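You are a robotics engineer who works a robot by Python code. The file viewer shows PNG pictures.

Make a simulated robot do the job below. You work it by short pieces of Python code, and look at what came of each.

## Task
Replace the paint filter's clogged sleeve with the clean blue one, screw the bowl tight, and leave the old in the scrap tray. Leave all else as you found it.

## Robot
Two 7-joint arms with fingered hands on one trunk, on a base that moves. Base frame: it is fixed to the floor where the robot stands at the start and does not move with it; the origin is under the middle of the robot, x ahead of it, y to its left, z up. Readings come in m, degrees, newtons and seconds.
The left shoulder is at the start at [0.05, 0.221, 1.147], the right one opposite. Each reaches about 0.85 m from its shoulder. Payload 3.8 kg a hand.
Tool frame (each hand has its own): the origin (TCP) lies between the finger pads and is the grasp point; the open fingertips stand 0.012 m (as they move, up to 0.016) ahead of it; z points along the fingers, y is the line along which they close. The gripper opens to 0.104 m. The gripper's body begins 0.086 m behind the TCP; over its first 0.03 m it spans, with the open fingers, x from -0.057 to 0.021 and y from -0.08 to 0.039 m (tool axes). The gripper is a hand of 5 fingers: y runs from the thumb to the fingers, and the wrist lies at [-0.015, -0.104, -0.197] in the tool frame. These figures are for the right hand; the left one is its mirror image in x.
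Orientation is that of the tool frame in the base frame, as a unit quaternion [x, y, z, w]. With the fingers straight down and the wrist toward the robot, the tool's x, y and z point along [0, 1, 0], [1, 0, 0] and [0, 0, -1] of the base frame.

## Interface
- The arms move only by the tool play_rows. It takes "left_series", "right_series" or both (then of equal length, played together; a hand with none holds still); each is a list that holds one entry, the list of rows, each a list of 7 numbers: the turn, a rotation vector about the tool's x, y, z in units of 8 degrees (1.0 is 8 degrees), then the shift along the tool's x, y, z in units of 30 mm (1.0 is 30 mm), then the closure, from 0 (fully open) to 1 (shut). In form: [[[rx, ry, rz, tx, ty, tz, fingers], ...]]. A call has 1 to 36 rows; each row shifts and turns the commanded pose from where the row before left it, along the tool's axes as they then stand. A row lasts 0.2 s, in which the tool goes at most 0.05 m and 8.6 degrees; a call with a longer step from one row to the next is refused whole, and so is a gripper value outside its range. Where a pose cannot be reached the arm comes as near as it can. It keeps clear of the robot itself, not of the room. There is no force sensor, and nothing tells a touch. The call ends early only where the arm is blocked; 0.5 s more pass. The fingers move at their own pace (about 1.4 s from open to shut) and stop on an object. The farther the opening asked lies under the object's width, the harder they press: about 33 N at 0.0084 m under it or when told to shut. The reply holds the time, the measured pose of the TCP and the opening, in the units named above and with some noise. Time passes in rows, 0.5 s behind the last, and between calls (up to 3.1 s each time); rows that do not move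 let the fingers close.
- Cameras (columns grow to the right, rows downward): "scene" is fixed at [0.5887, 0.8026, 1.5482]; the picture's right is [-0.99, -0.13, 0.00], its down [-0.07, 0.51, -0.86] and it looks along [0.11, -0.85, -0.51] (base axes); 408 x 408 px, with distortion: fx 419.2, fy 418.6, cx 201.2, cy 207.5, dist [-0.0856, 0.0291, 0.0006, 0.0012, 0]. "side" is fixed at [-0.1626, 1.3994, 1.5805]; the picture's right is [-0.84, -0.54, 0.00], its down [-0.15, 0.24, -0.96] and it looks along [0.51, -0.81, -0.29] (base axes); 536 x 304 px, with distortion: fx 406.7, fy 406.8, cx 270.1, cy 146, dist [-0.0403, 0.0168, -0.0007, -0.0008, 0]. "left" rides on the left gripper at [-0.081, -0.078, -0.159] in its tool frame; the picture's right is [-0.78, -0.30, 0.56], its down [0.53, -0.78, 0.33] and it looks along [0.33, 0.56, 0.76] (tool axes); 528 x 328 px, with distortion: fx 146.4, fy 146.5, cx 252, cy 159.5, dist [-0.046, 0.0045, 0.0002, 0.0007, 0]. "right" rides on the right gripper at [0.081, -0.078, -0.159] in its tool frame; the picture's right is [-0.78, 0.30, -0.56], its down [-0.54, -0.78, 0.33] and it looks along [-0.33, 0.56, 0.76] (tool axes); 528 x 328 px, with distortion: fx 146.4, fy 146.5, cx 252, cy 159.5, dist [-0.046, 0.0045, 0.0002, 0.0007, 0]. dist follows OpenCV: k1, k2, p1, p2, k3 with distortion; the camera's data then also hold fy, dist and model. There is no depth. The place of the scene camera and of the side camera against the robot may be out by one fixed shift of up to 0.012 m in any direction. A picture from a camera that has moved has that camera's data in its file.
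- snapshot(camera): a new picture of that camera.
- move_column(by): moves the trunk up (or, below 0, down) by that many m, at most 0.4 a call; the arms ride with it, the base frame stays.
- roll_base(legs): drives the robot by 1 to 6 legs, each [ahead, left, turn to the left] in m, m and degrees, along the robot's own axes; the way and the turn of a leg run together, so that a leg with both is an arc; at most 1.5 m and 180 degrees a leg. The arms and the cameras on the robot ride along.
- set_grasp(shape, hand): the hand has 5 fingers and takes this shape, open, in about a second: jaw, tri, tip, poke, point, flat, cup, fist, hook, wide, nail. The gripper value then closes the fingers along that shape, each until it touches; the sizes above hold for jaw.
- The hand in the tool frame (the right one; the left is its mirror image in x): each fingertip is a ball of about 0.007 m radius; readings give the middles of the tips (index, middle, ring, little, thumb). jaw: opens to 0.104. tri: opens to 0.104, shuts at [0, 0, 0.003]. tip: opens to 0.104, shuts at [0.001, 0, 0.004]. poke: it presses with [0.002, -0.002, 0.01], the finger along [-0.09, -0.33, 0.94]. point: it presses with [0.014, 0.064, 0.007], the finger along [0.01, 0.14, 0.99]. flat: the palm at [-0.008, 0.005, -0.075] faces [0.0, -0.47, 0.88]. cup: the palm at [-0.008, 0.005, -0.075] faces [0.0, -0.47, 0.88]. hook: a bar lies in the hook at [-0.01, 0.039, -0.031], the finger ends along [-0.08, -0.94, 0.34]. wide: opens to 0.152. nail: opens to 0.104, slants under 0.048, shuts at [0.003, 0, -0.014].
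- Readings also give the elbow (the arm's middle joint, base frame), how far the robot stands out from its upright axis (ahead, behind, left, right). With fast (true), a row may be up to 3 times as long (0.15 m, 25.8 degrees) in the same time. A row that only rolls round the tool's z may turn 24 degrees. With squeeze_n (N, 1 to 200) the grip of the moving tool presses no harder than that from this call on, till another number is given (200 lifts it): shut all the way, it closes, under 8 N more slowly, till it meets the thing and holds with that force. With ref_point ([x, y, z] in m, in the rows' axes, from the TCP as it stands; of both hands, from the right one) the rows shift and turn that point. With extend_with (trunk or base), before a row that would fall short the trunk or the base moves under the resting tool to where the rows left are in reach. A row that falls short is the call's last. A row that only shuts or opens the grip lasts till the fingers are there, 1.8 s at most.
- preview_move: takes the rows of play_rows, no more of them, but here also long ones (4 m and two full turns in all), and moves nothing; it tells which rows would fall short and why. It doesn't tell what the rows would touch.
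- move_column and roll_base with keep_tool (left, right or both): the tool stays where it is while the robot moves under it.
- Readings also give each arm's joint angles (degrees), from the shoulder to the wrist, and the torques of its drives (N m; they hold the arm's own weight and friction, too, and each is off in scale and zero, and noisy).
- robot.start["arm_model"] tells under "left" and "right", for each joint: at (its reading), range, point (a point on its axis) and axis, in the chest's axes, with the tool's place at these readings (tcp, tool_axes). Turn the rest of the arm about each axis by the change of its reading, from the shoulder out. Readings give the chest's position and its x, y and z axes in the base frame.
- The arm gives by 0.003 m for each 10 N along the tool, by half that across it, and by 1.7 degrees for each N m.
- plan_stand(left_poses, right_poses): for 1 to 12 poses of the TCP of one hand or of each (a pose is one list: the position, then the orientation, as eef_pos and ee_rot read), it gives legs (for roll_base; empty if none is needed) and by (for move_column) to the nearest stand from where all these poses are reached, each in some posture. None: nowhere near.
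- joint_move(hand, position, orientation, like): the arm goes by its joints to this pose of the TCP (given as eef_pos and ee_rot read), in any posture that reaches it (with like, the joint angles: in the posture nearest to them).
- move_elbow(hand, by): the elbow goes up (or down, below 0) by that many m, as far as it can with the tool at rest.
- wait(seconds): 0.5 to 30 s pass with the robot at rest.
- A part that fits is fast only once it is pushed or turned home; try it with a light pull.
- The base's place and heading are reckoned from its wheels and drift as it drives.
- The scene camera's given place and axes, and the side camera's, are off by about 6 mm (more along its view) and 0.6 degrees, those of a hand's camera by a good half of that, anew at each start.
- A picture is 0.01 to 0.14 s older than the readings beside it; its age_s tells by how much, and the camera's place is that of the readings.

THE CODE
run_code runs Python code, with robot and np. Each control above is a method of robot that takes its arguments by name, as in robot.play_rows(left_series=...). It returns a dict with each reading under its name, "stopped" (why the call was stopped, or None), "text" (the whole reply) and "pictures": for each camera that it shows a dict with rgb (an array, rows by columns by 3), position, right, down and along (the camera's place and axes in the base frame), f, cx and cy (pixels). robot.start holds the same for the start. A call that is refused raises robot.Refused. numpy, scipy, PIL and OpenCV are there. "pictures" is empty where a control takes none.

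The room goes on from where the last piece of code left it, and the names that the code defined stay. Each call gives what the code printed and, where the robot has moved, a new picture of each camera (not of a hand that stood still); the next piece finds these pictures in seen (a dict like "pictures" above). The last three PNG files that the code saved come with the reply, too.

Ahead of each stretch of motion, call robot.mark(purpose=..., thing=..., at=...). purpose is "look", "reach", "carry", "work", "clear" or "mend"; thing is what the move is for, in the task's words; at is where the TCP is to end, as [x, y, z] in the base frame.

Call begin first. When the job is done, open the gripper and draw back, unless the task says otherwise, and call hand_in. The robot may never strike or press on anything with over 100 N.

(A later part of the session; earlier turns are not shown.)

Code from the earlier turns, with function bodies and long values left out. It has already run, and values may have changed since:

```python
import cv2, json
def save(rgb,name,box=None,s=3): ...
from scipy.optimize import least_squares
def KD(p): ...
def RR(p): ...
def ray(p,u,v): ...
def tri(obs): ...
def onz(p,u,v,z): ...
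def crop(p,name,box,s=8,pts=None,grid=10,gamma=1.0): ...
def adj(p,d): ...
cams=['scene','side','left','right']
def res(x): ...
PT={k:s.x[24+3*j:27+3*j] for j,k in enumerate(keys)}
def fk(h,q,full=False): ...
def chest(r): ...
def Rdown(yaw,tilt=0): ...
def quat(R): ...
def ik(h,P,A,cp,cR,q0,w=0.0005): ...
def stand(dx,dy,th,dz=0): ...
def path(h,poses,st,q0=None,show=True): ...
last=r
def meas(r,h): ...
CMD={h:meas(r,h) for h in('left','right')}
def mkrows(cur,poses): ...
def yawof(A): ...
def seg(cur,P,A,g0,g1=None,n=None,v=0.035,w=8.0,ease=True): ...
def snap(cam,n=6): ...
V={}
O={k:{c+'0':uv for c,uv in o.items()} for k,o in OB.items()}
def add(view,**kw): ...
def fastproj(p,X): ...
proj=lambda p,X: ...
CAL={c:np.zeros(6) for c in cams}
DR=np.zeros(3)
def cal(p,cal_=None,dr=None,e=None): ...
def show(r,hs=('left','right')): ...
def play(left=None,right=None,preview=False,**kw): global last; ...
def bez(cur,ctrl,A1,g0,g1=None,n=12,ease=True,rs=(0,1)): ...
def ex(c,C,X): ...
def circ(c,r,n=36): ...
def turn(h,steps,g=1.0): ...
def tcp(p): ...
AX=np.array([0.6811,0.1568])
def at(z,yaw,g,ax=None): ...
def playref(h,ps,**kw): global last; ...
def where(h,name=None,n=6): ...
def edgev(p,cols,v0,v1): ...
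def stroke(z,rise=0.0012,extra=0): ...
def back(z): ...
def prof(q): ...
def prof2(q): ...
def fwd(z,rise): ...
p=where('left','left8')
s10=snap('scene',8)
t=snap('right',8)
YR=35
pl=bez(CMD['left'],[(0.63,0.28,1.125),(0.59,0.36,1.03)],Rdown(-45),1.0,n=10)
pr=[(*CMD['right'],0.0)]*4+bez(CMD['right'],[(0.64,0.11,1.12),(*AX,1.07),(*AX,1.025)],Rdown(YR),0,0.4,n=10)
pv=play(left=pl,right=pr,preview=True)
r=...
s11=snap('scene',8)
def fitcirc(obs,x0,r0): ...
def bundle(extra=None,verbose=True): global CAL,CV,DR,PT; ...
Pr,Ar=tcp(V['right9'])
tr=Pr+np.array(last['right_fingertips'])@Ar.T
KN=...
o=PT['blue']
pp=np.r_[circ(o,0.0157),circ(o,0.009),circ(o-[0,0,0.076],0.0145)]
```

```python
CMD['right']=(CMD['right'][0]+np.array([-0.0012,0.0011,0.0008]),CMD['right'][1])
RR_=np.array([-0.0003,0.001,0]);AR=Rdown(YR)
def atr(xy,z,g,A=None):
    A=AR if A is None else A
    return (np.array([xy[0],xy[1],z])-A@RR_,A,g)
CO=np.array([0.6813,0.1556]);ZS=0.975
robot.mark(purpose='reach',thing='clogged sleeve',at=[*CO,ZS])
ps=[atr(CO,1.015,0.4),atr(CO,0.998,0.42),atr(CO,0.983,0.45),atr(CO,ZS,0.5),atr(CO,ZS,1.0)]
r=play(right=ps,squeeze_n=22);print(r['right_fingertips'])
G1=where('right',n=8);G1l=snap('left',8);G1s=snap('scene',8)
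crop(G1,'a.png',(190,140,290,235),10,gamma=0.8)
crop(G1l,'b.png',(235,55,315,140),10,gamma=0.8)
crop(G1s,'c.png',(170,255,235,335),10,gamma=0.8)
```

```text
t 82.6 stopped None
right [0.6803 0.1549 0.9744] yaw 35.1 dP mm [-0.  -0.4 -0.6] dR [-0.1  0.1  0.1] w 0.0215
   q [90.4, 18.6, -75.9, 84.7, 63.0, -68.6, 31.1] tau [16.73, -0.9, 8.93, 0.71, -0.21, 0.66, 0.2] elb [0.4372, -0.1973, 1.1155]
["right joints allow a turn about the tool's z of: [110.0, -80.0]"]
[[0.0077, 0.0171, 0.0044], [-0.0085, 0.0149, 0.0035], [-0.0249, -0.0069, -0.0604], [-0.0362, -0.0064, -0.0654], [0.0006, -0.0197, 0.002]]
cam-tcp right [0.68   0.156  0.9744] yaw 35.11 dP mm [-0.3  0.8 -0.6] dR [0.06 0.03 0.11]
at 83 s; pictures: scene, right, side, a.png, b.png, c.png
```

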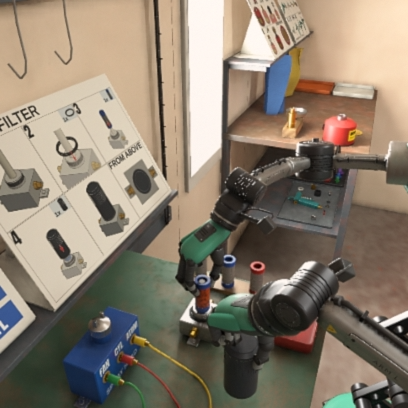

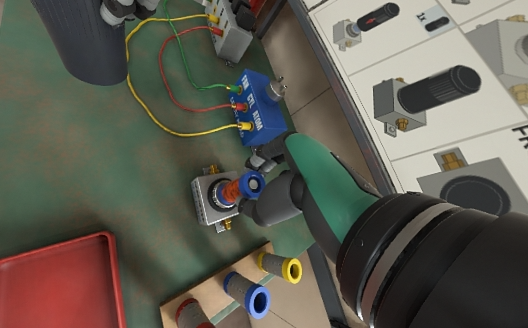

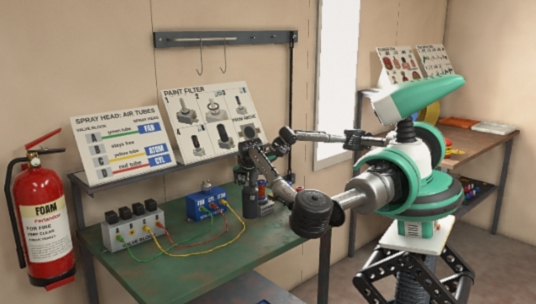

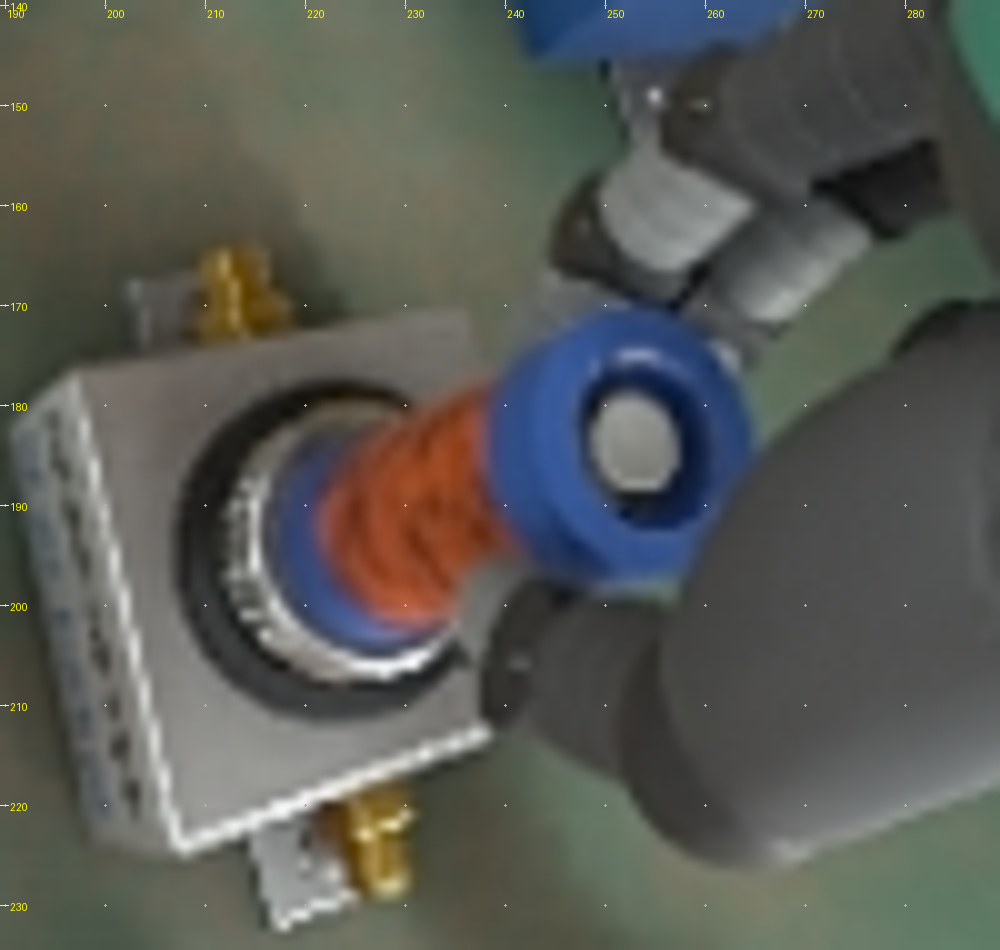

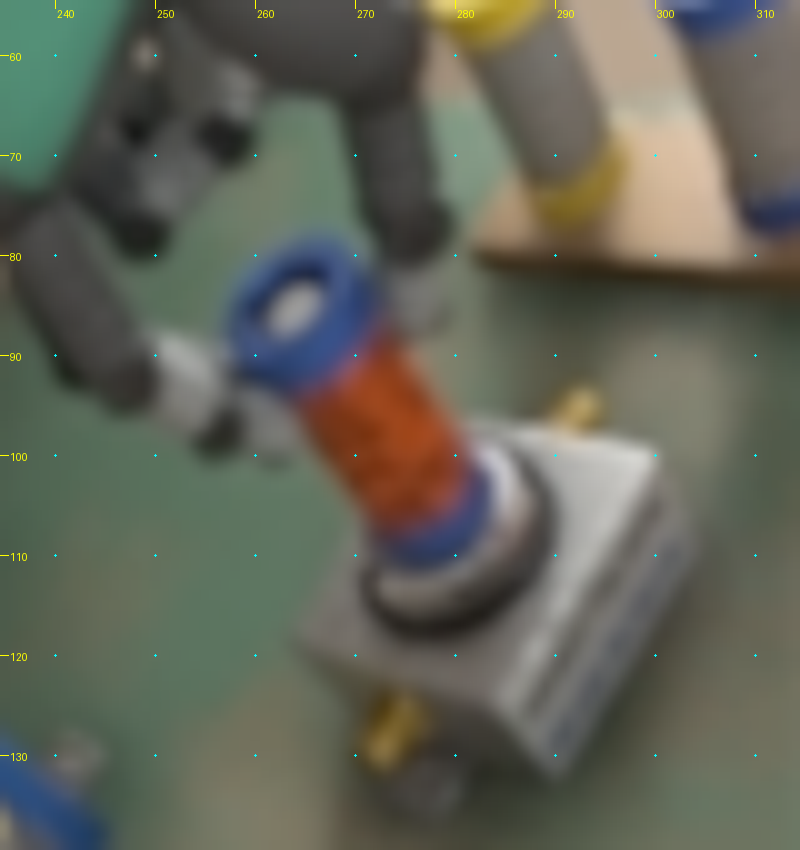

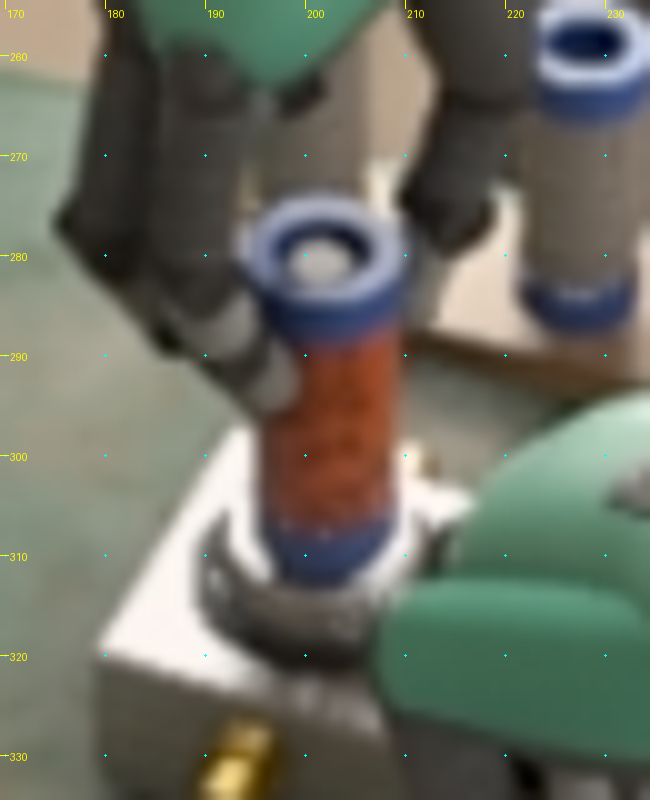

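```python
robot.mark(purpose='work',thing='clogged sleeve (pull off the core)',at=[*CO,1.065])
r=play(right=[atr(CO,ZS+d,1.0) for d in(0.002,0.004)]);print(r['right_fingertips'])
t=where('right',n=6);ts=snap('scene',8)
crop(t,'a.png',(190,140,290,235),10,gamma=0.8)
crop(ts,'c.png',(170,255,235,335),10,gamma=0.8)
```

```text
t 83.5 stopped None
right [0.6812 0.1551 0.9774] yaw 35.1 dP mm [ 0.9 -0.2 -1.6] dR [0.  0.  0.1] w 0.0204
   q [90.7, 18.6, -75.6, 84.7, 63.2, -69.0, 31.1] tau [16.94, -1.52, 8.98, 0.43, -0.35, 0.61, 0.2] elb [0.4382, -0.1939, 1.1178]
["right joints allow a turn about the tool's z of: [110.0, -80.0]"]
[[0.0088, 0.0177, 0.0038], [-0.009, 0.0149, 0.0028], [-0.0248, -0.0052, -0.0652], [-0.0363, -0.0066, -0.0692], [0.0006, -0.0197, 0.002]]
cam-tcp right [0.6793 0.1552 0.9766] yaw 35.08 dP mm [-1.  -0.  -2.4] dR [0.08 0.02 0.08]
at 84 s; pictures: scene, right, side, a.png, c.png
```

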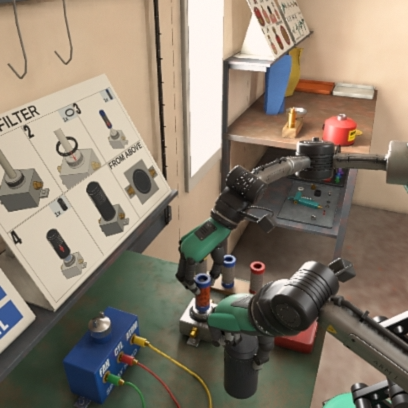

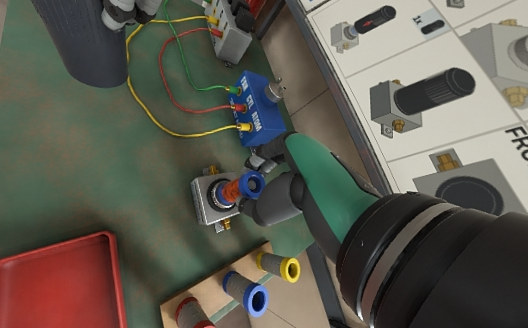

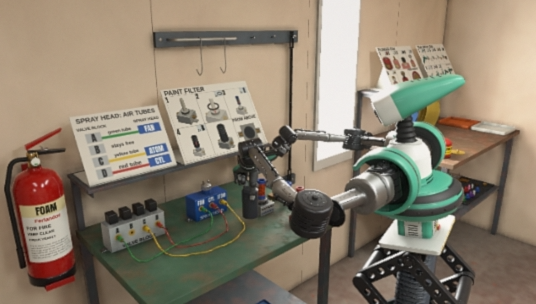

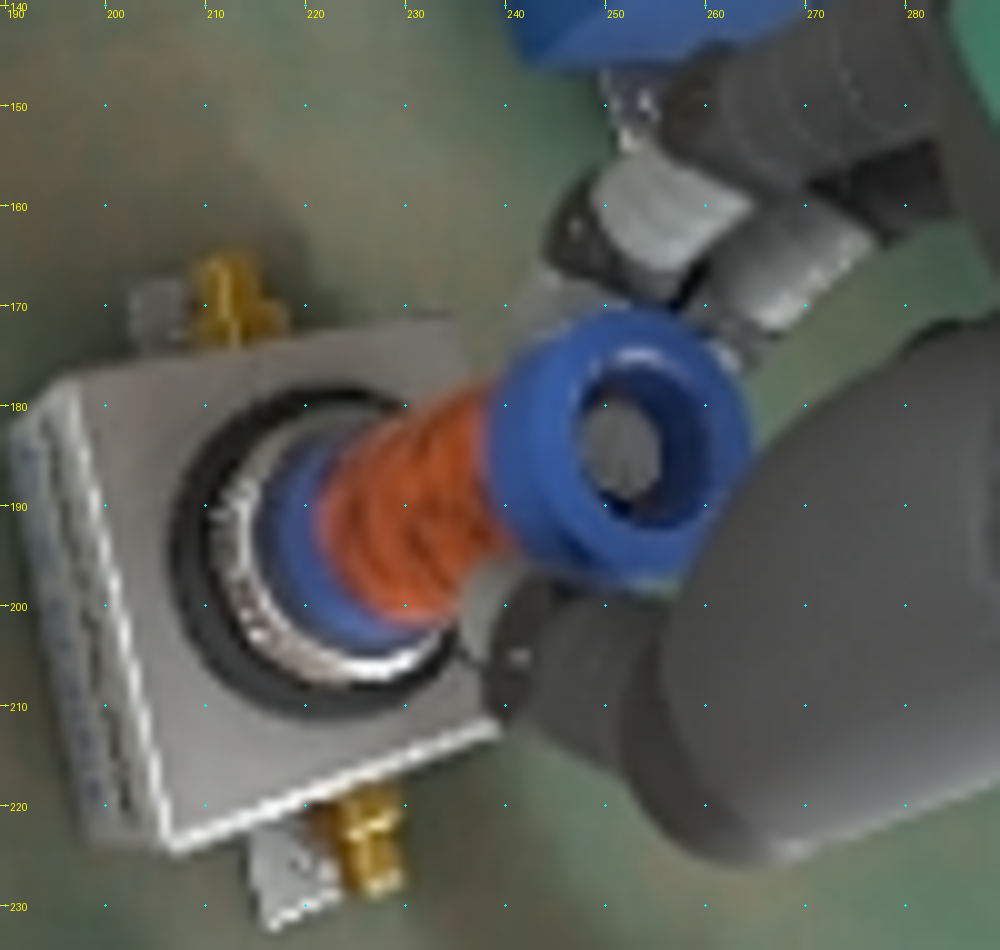

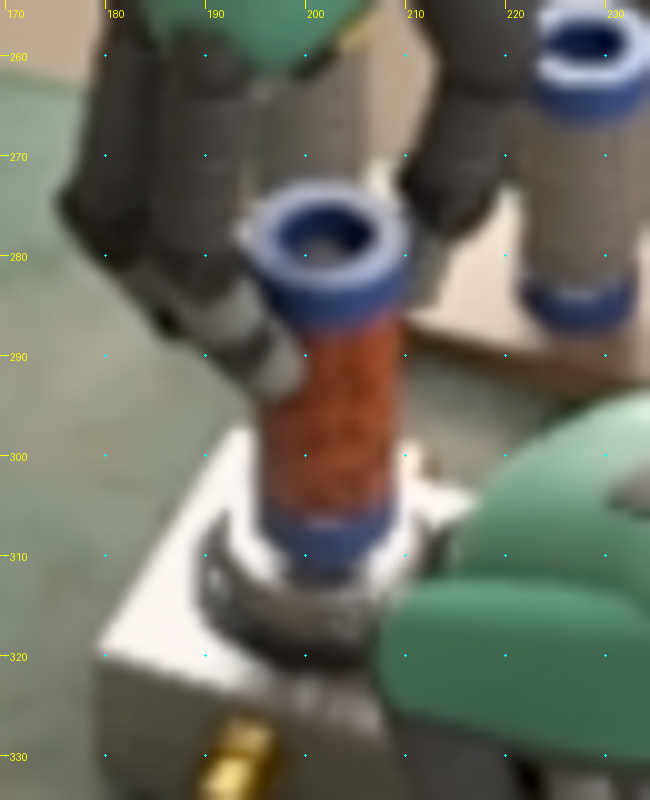

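```python
for uv in [(376,60),(340.5,122),(392,137),(434,61)]: print('tray',onz(CV['left9'],*uv,0.89).round(3))
r=play(right=[atr(CO,zz,1.0) for zz in(0.988,1.003,1.022,1.041,1.055,1.062)]);print(r['right_fingertips'])
G2=where('right',n=8);G2l=snap('left',8);G2s=snap('scene',8)
crop(G2,'a.png',(180,150,280,240),10,gamma=0.8)
crop(G2l,'b.png',(215,20,315,140),8,gamma=0.8)
crop(G2s,'c.png',(170,220,235,335),9,gamma=0.8)
```

```text
tray [0.5   0.032 0.89 ]
tray [0.538 0.182 0.89 ]
tray [0.454 0.208 0.89 ]
tray [0.415 0.055 0.89 ]
t 85.1 stopped None
right [0.6797 0.1538 1.0634] yaw 35.1 dP mm [-0.6 -1.5  1.4] dR [-0.1  0.1  0.1] w 0.0199
   q [98.4, 16.5, -71.1, 81.1, 69.6, -76.2, 28.4] tau [17.09, -0.19, 8.83, 0.16, -0.4, 0.7, 0.19] elb [0.445, -0.1847, 1.1569]
["right joints allow a turn about the tool's z of: [100.0, -70.0]"]
[[0.0088, 0.0177, 0.0038], [-0.009, 0.0149, 0.0028], [-0.0249, -0.0048, -0.0663], [-0.0374, -0.0054, -0.0712], [0.0006, -0.0197, 0.002]]
cam-tcp right [0.6809 0.1541 1.0627] yaw 35.13 dP mm [ 0.6 -1.2  0.7] dR [-0.01  0.06  0.13]
at 85 s; pictures: scene, right, side, a.png, b.png, c.png
```

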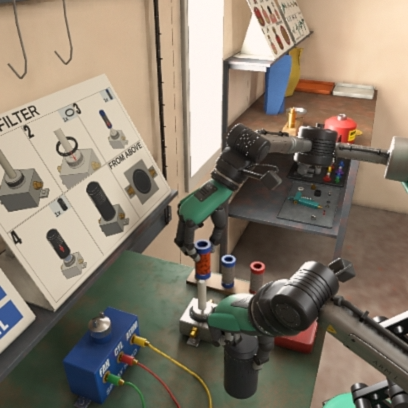

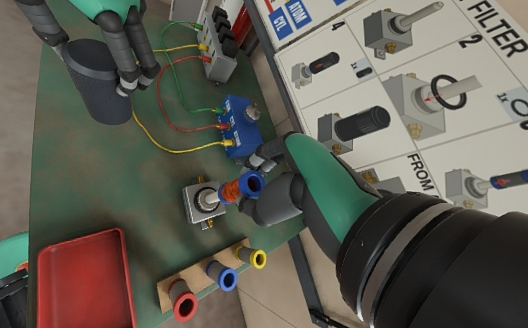

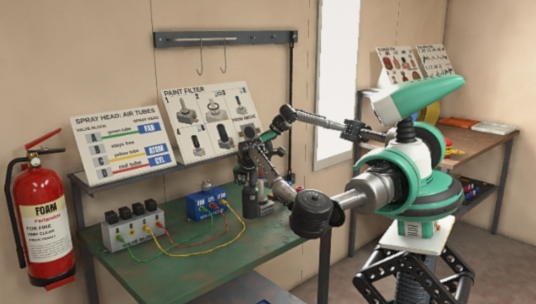

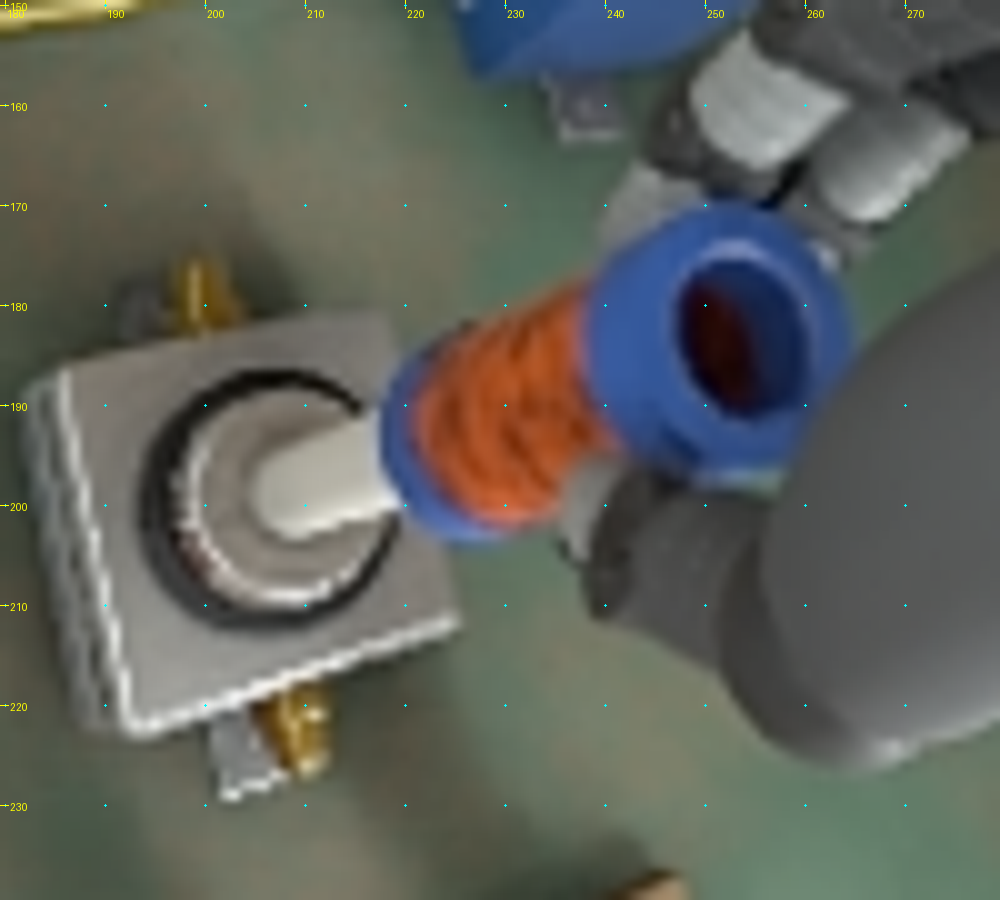

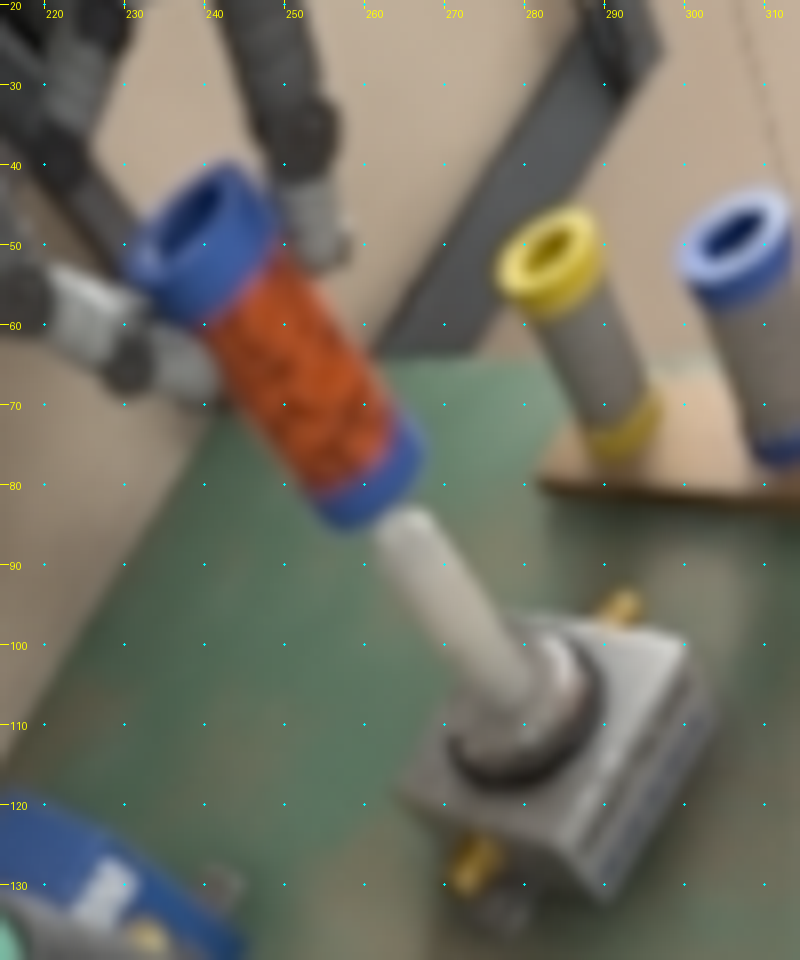

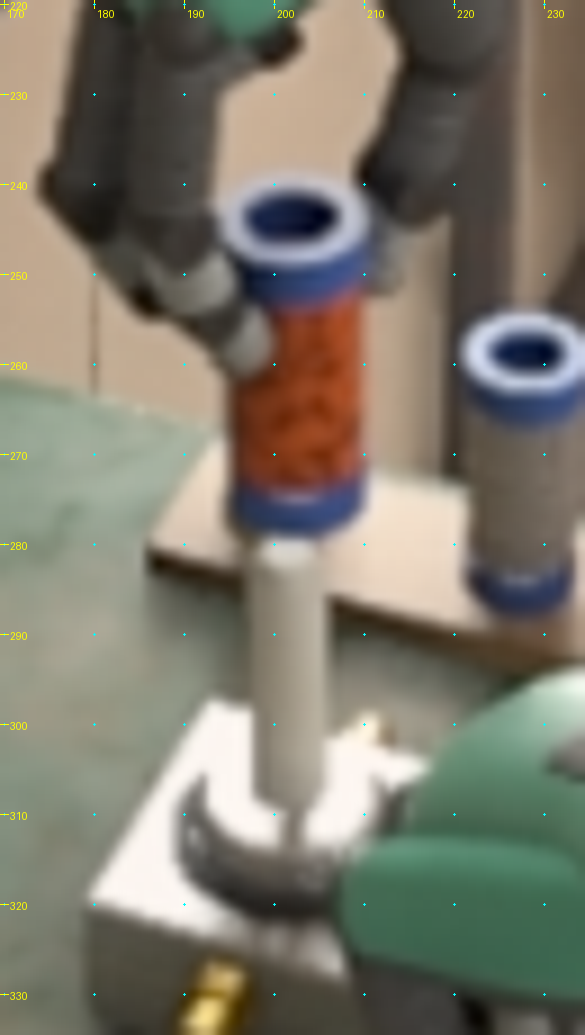

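```python
TR=np.array([0.476,0.120])
robot.mark(purpose='carry',thing='clogged sleeve to the scrap tray',at=[*TR,0.925])
e=atr(TR,0.94,1.0)
ps=bez(CMD['right'],[(0.56,0.135,1.07),(*e[0][:2],1.03),e[0]],AR,1.0,n=9)+[atr(TR,0.931,1.0),atr(TR,0.926,1.0)]
pv=play(right=ps,preview=True)
if pv['text'].startswith('every'): r=play(right=ps);print(r['right_fingertips'])
t=where('right',n=6);tl=snap('left',8);td=snap('side',8)
crop(t,'a.png',(170,130,290,240),8,gamma=0.8)
crop(tl,'b.png',(330,30,450,150),8,gamma=0.8)
crop(td,'c.png',(270,170,345,240),10,gamma=0.8)
```

```text
every row is in reach
right fingertips at the last pose, as now bent (base frame): [[0.484, 0.136, 0.922], [0.493, 0.12, 0.923], [0.486, 0.096, 0.992], [0.492, 0.085, 0.997], [0.46, 0.108, 0.924]]
t 87.6 stopped None
right [0.4748 0.1194 0.9257] yaw 35.1 dP mm [-0.2 -0.3 -0.3] dR [-0.1  0.1  0.1] w 0.02
   q [84.4, 36.5, -82.8, 133.1, 48.9, -78.4, 61.8] tau [11.48, -0.19, 8.13, 0.45, -0.79, 0.51, 0.25] elb [0.4011, -0.2804, 1.0906]
["right joints allow a turn about the tool's z of: [110.0, -220.0]"]
[[0.0088, 0.0177, 0.0038], [-0.009, 0.0149, 0.0028], [-0.0249, -0.0048, -0.0663], [-0.0374, -0.0054, -0.0712], [0.0006, -0.0197, 0.002]]
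cam-tcp right [0.4741 0.1194 0.9252] yaw 35.11 dP mm [-0.9 -0.3 -0.8] dR [-0.01  0.01  0.11]
at 88 s; pictures: scene, right, side, a.png, b.png, c.png
```

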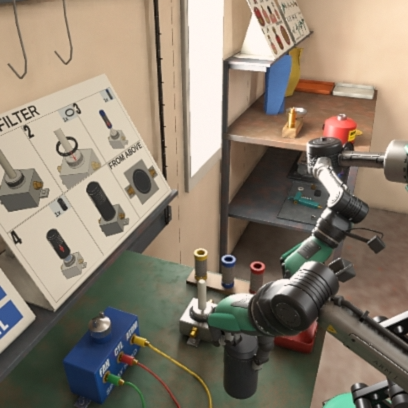

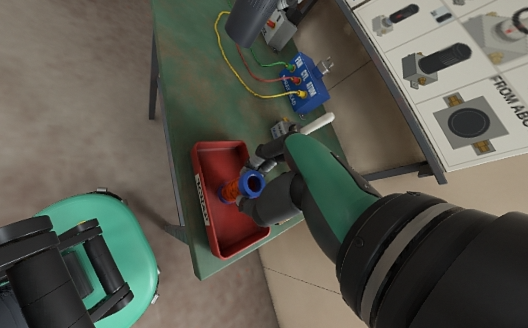

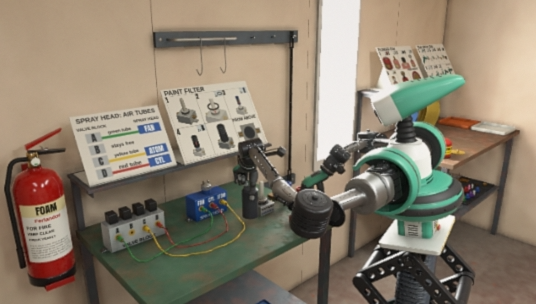

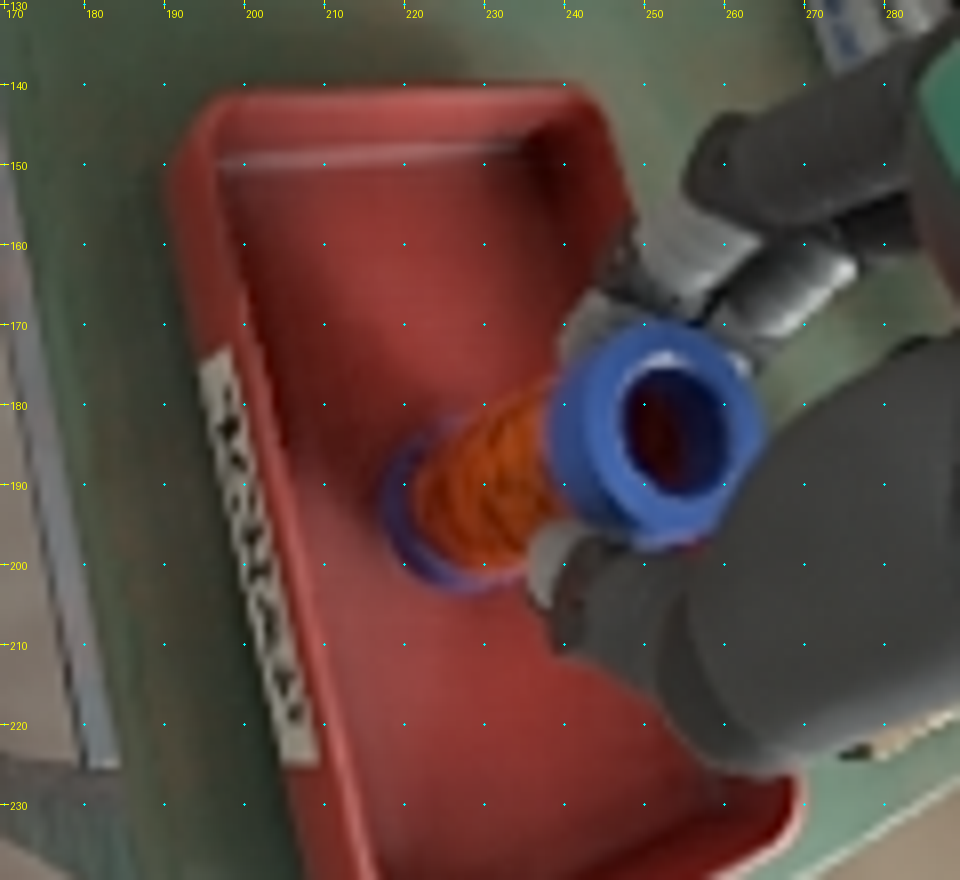

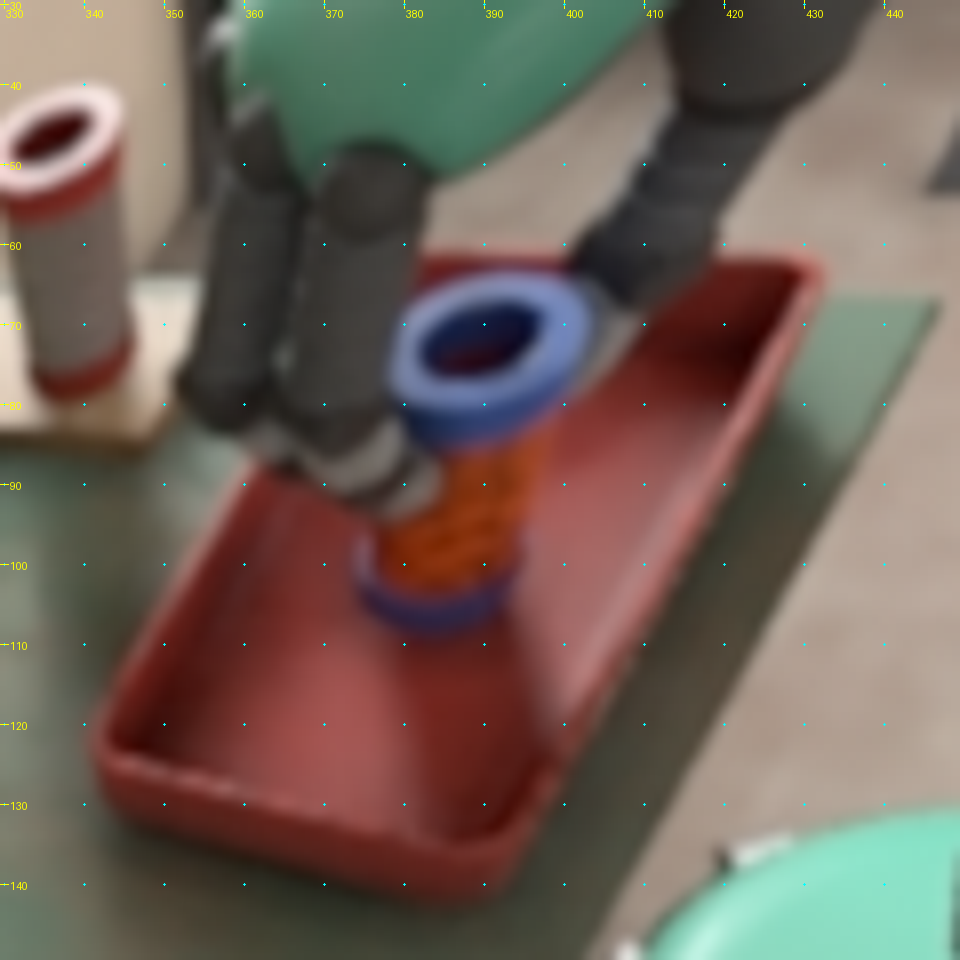

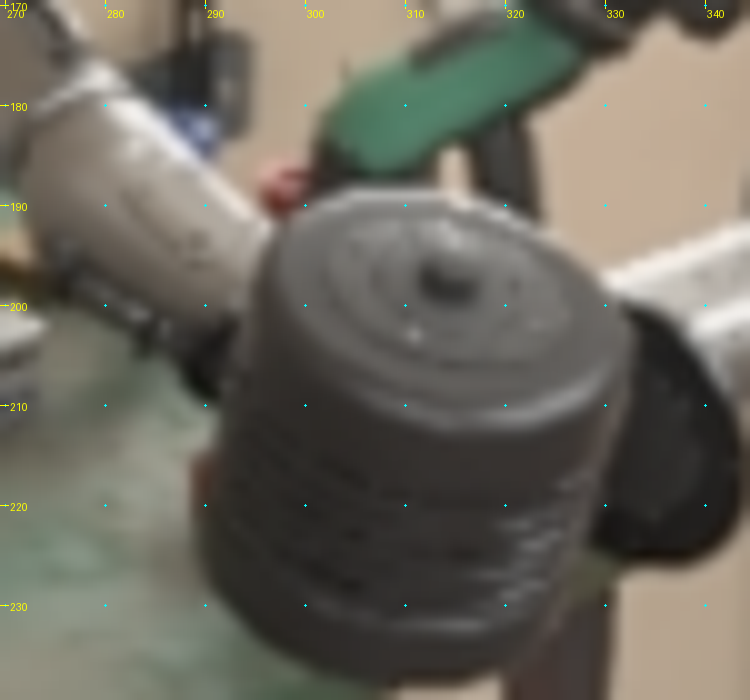

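```python
r=play(right=[atr(TR,0.9228,1.0)]);print(r['right_fingertips'])
t2=where('right',n=6);tl2=snap('left',8)
def shift(a,b,box):
    A=cv2.cvtColor(a['rgb'].astype(np.float32),cv2.COLOR_RGB2GRAY);Bm=cv2.cvtColor(b['rgb'].astype(np.float32),cv2.COLOR_RGB2GRAY)
    x0,y0,x1,y1=box;W=np.array([[1,0,x0],[0,1,y0]],np.float32)
    cc,W=cv2.findTransformECC(A[y0:y1,x0:x1].copy(),Bm,W,cv2.MOTION_TRANSLATION,(3,200,1e-6),None,1)
    return np.array([W[0,2]-x0,W[1,2]-y0]).round(2),round(cc,3)
print('sleeve',shift(tl,tl2,(380,62,402,82)),'red',shift(tl,tl2,(330,40,347,60)),'expected per -3mm',proj(cal(tl),[[*TR,0.939]])-proj(cal(tl),[[*TR,0.942]]))
```

```text
t 88.3 stopped None
right [0.4749 0.1197 0.9221] yaw 35.1 dP mm [-0.1  0.  -0.7] dR [-0.1  0.1  0.1] w 0.02
   q [84.1, 36.5, -83.1, 133.0, 48.4, -78.2, 61.9] tau [11.42, -0.94, 8.07, 0.46, -0.73, 0.47, 0.19] elb [0.3979, -0.2806, 1.0879]
["right joints allow a turn about the tool's z of: [110.0, -220.0]"]
[[0.0088, 0.0177, 0.0038], [-0.009, 0.0149, 0.0028], [-0.0249, -0.0048, -0.0663], [-0.0374, -0.0054, -0.0712], [0.0006, -0.0197, 0.002]]
cam-tcp right [0.4742 0.1204 0.9218] yaw 35.08 dP mm [-0.8  0.7 -1. ] dR [-0.04  0.06  0.08]
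sleeve (array([-0.53,  1.64], dtype=float32), 0.973) red (array([0.02, 0.01], dtype=float32), 1.0) expected per -3mm [[-0.2780384   1.44324357]]
at 88 s; pictures: scene, right, side
```

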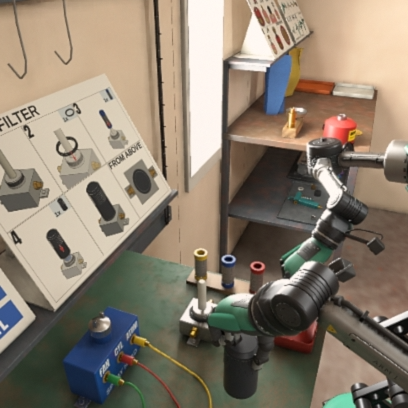

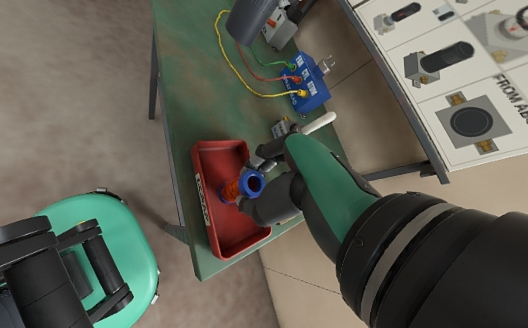

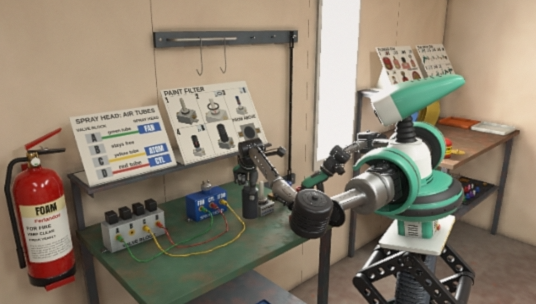

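```python
crop(t2,'a.png',(180,230,250,295),12)
crop(tl2,'b.png',(400,45,460,100),12)
crop(G2,'c.png',(20,215,150,328),8)
```

```text
at 88 s; pictures: a.png, b.png, c.png
```

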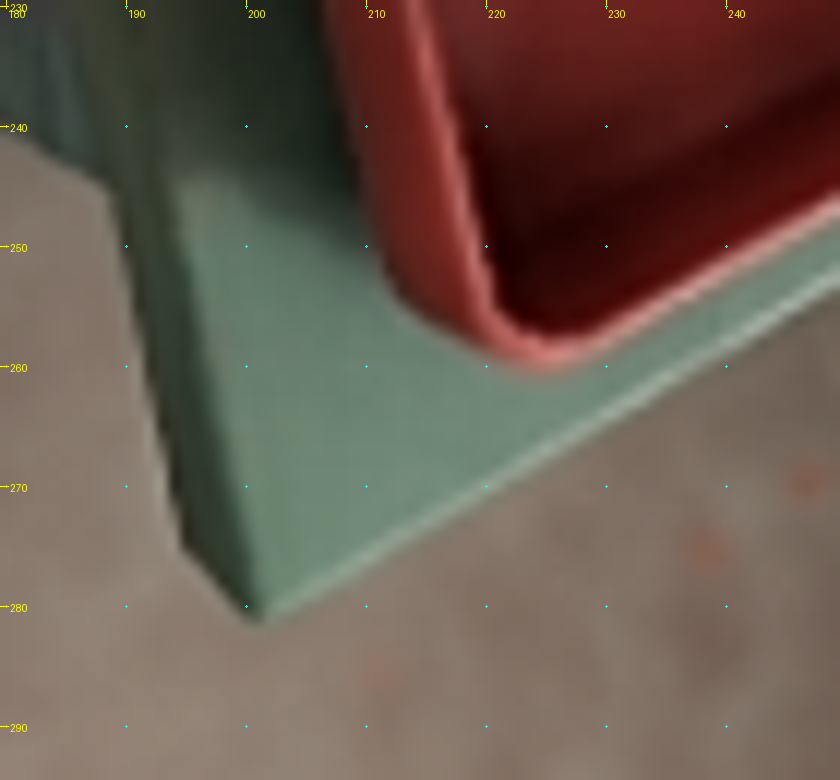

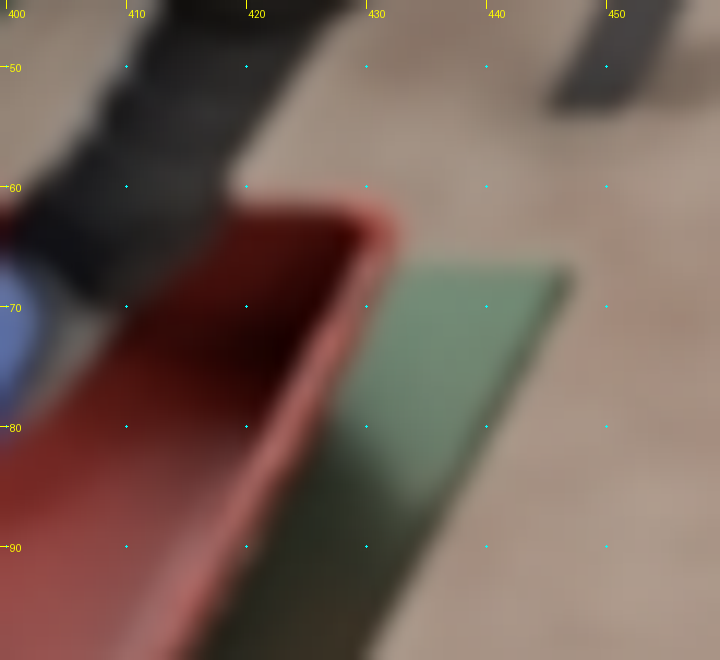

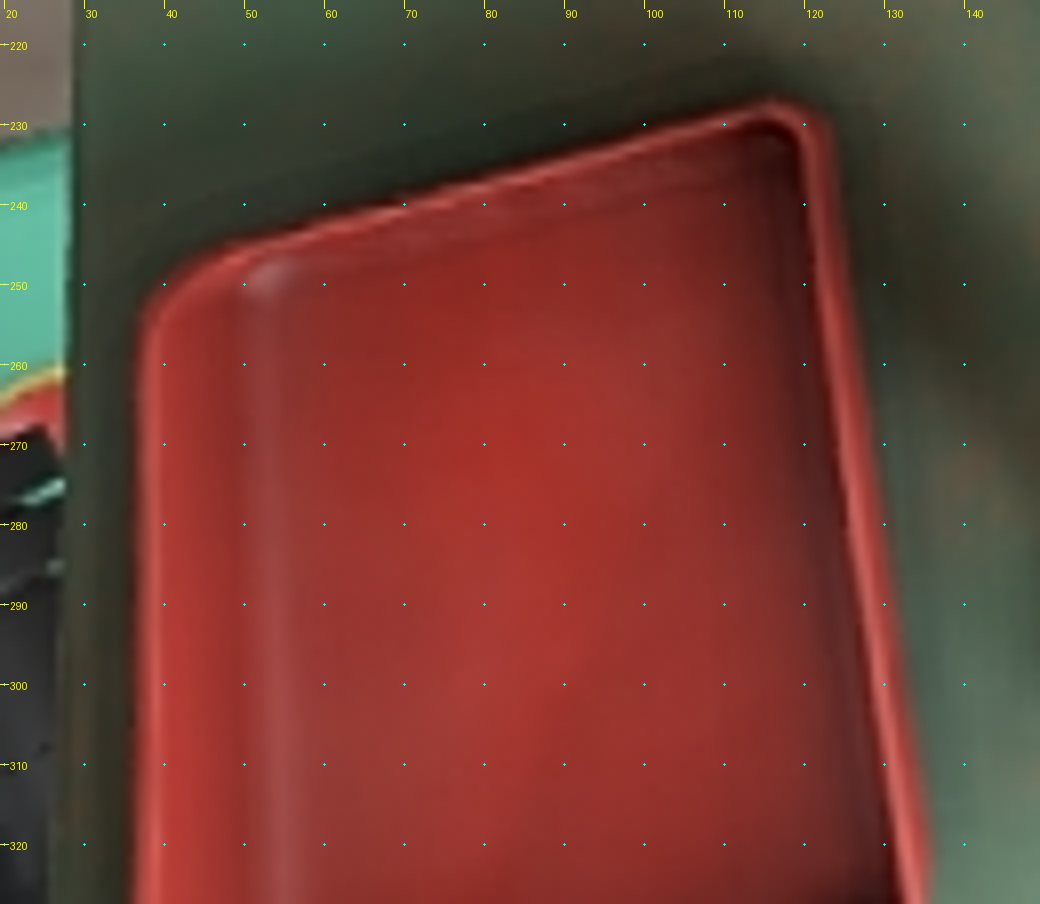

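```python
print(tri([(cal(t2),201.2,281.6),(cal(tl2),446.3,66.5)]))
print(tri([(cal(t2),201.2,281.6),(cal(tl2),446.3,66.5),(CV['right0'],135.3,193),(CV['left0'],477.7,155.5)]))
print('sleeve top',tri([(cal(t2),254,183.3),(cal(tl2),389.1,73.6)]))
for L in(0.07,0.073,0.076):
    print(L,proj(cal(G2s),[[0.6813,0.1548+0.0145,1.0787-L],[0.6813,0.1548,1.0787]]).round(1),proj(CV['scene0'],[PT['blue']+[0,0.0145,-L]]).round(1))
```

```text
(array([0.39001029, 0.04011859, 0.85753919]), [array([ 0.7, -0.1]), array([0.5, 0.3])])
(array([0.39021624, 0.03984656, 0.85625434]), [array([ 0.7, -0.3]), array([-0. ,  0.7]), array([ 0.2, -0.5]), array([1.6, 0.3])])
sleeve top (array([0.474302  , 0.12053324, 0.93921702]), [array([0.2, 0. ]), array([0.1, 0.1])])
0.07 [[200.4 277. ]
 [201.3 243.8]] [[226.7 285.6]]
0.073 [[200.4 278.1]
 [201.3 243.8]] [[226.7 286.6]]
0.076 [[200.4 279.3]
 [201.3 243.8]] [[226.6 287.5]]
at 88 s; pictures: none, as the robot has not moved
```

```python
r=play(right=[atr(TR,0.9195,1.0)])
tl3=snap('left',6);print('sleeve',shift(tl2,tl3,(380,63,402,83)))
BL=PT['blue'][:2].copy();ZB=PT['blue'][2]-(PT['old'][2]-ZS);print(BL,ZB)
robot.mark(purpose='clear',thing='clogged sleeve in the scrap tray',at=[*TR,0.965])
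r=play(right=[atr(TR,0.9195,0.45),atr(TR,0.935,0.45),atr(TR,0.962,0.45)])
robot.mark(purpose='reach',thing='clean blue sleeve',at=[*BL,ZB])
e=atr(BL,0.975,0.45)
ps=bez(CMD['right'],[(*TR,1.02),(*e[0][:2],1.03),e[0]],AR,0.45,n=8)
print(np.array([x[0] for x in ps]).round(3))
pv=play(right=ps,preview=True)
if pv['text'].startswith('every'): r=play(right=ps);print(r['right_fingertips'])
V['right12']=where('right',n=8);tl=snap('left',8);ts=snap('scene',8)
o=PT['blue'];pp=np.r_[circ(o,0.016),circ(o,0.0095),circ(o-[0,0,0.076],0.0145)]
crop(cal(V['right12']),'a.png',(180,140,290,240),9,pts=pp,gamma=0.8)
crop(tl,'b.png',(270,10,450,150),6,gamma=0.8)
```

```text
t 88.8 stopped None
right [0.4743 0.1199 0.9214] yaw 35.0 dP mm [-0.7  0.2  1.9] dR [ 0.1 -0.1 -0. ] w 0.0196
   q [83.8, 36.5, -83.3, 133.1, 47.9, -78.1, 62.0] tau [9.42, -0.25, 5.88, 0.45, -0.17, 0.31, 0.18] elb [0.3986, -0.2809, 1.0883]
["right joints allow a turn about the tool's z of: [110.0, -220.0]"]
sleeve (array([0.31, 0.46], dtype=float32), 0.993)
[0.6363061  0.02376071] 0.9326397443313069
t 91.0 stopped None
right [0.4755 0.1194 0.9604] yaw 35.1 dP mm [ 0.5 -0.3 -1.6] dR [-0.2  0.1  0.1] w 0.0564
   q [88.1, 36.1, -79.1, 133.1, 55.2, -80.8, 61.1] tau [11.8, -1.04, 8.15, -0.47, -0.64, 0.36, 0.2] elb [0.4045, -0.2791, 1.1074]
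["right joints allow a turn about the tool's z of: [110.0, -220.0]"]
[[0.48  0.117 0.978]
 [0.501 0.104 0.997]
 [0.527 0.089 1.006]
 [0.553 0.073 1.011]
 [0.58  0.057 1.011]
 [0.607 0.041 1.006]
 [0.63  0.027 0.991]
 [0.635 0.023 0.975]]
every row is in reach
right fingertips at the last pose, as now bent (base frame): [[0.66, 0.051, 0.971], [0.67, 0.036, 0.972], [0.644, -0.001, 1.031], [0.649, -0.012, 1.037], [0.605, 0.002, 0.973]]
t 93.1 stopped None
right [0.6343 0.0238 0.9747] yaw 35.1 dP mm [-1.   0.4 -0.3] dR [-0.   0.2  0.1] w 0.0564
   q [86.3, 44.9, -72.2, 107.9, 68.3, -68.3, 27.8] tau [14.12, 0.35, 8.98, 0.29, -0.47, 0.76, 0.25] elb [0.3786, -0.3156, 1.1091]
["right joints allow a turn about the tool's z of: [170.0, -160.0]"]
[[0.0095, 0.036, 0.0049], [-0.0091, 0.0347, 0.0025], [-0.0251, -0.0073, -0.056], [-0.0365, -0.0087, -0.062], [-0.0003, -0.0369, 0.0018]]
cam-tcp right [0.6345 0.024  0.976 ] yaw 35.12 dP mm [-0.9  0.6  1. ] dR [0.02 0.1  0.12]
at 93 s; pictures: scene, right, side, a.png, b.png
```

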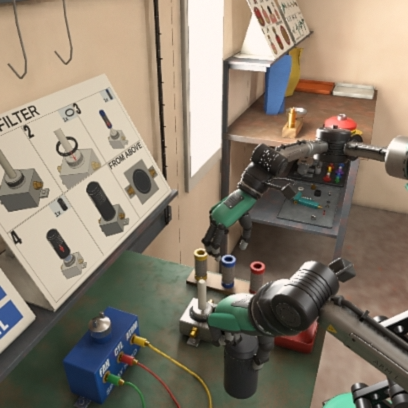

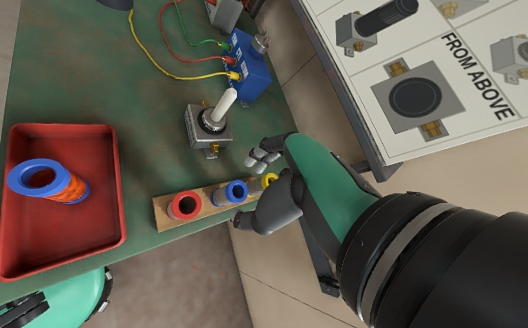

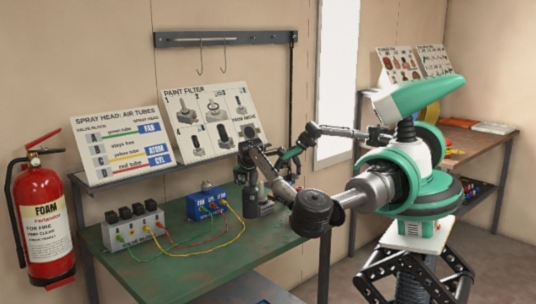

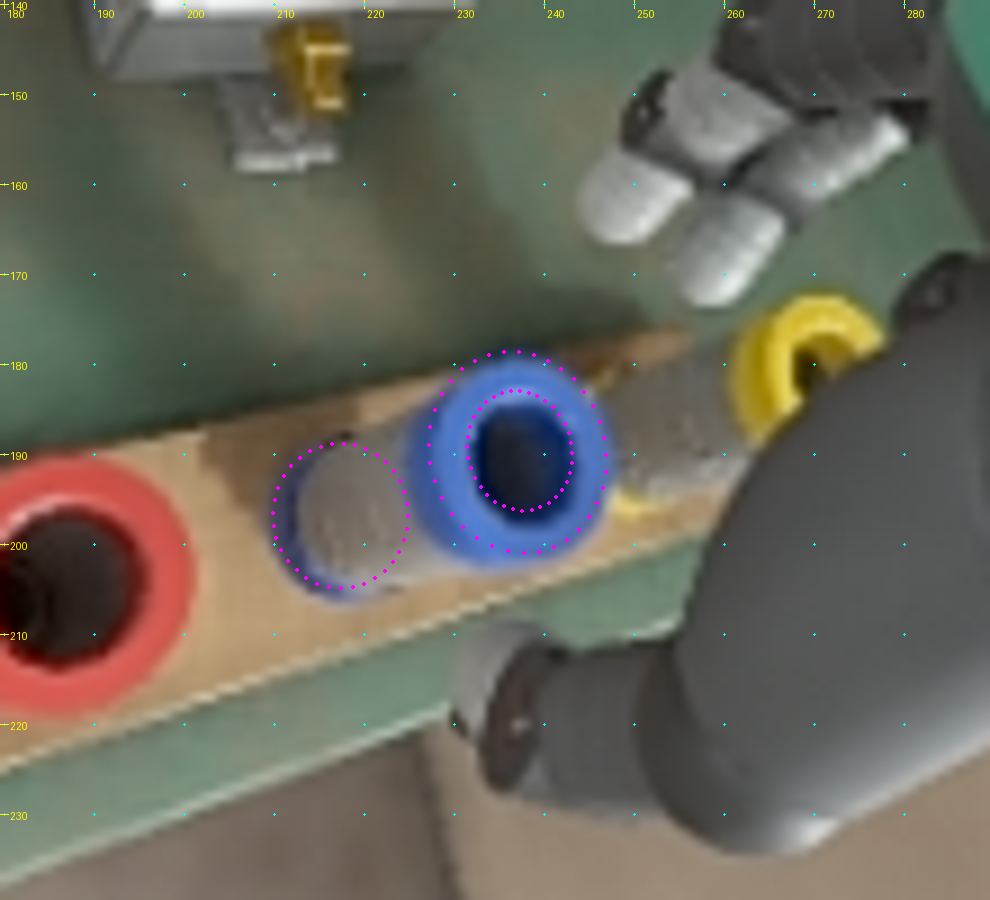

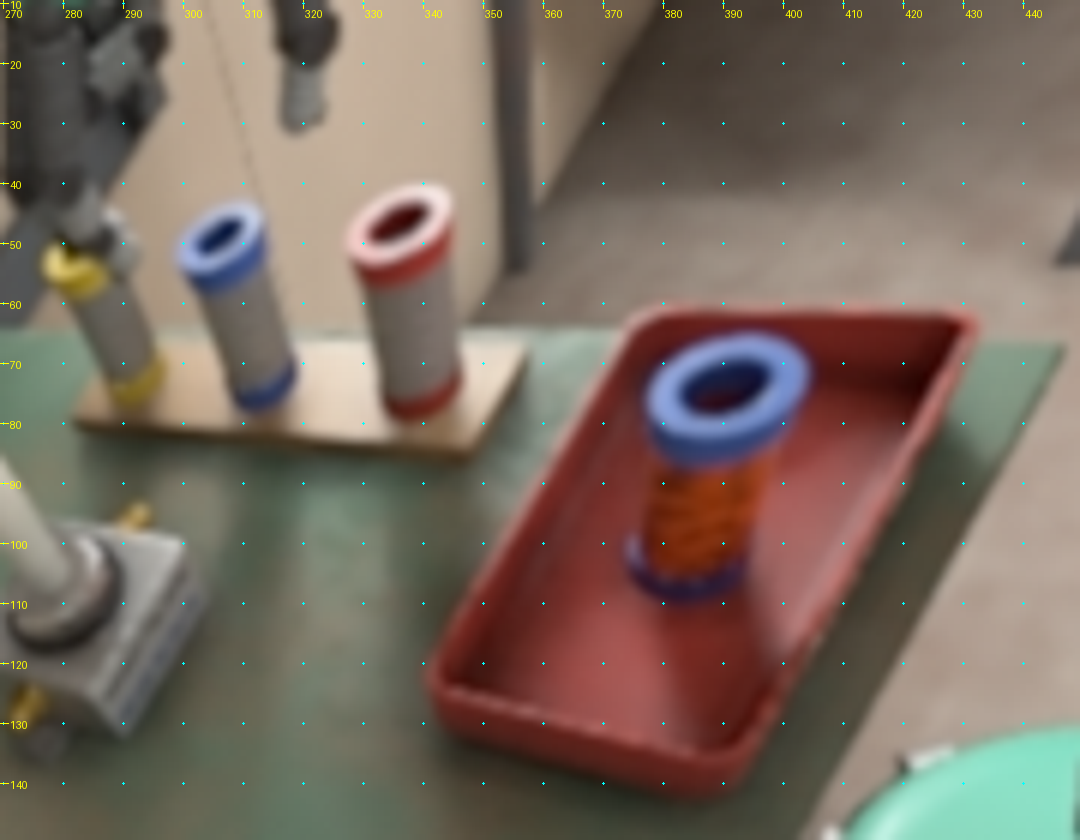

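```python
def intool(p,u,v,zt):
    P,A=tcp(p);o,d=ray(cal(p),u,v);o=A.T@(o-P);d=A.T@d
    return o+d*(zt-o[2])/d[2]
print('old, gripped on core',intool(G1,254.2,184.0,-0.016),'free',intool(G2,253.9,183.2,-0.016))
zt=0.9752-0.9486
b=intool(V['right12'],238.1,190.9,zt);print('blue',b)
print('old seen from hover',intool(V['right9'],235.6,192.2,1.0259-0.9909))
P,A=CMD['right'];print('blue in cmd frame',P+A@b)
```

```text
old, gripped on core [-0.00099105  0.00012381 -0.016     ] free [-0.00026016  0.00082989 -0.016     ]
blue [-0.00278532 -0.00023355  0.0266    ]
old seen from hover [-0.00338358 -0.0004964   0.035     ]
blue in cmd frame [0.63672115 0.02101732 0.9484    ]
at 93 s; pictures: none, as the robot has not moved
```

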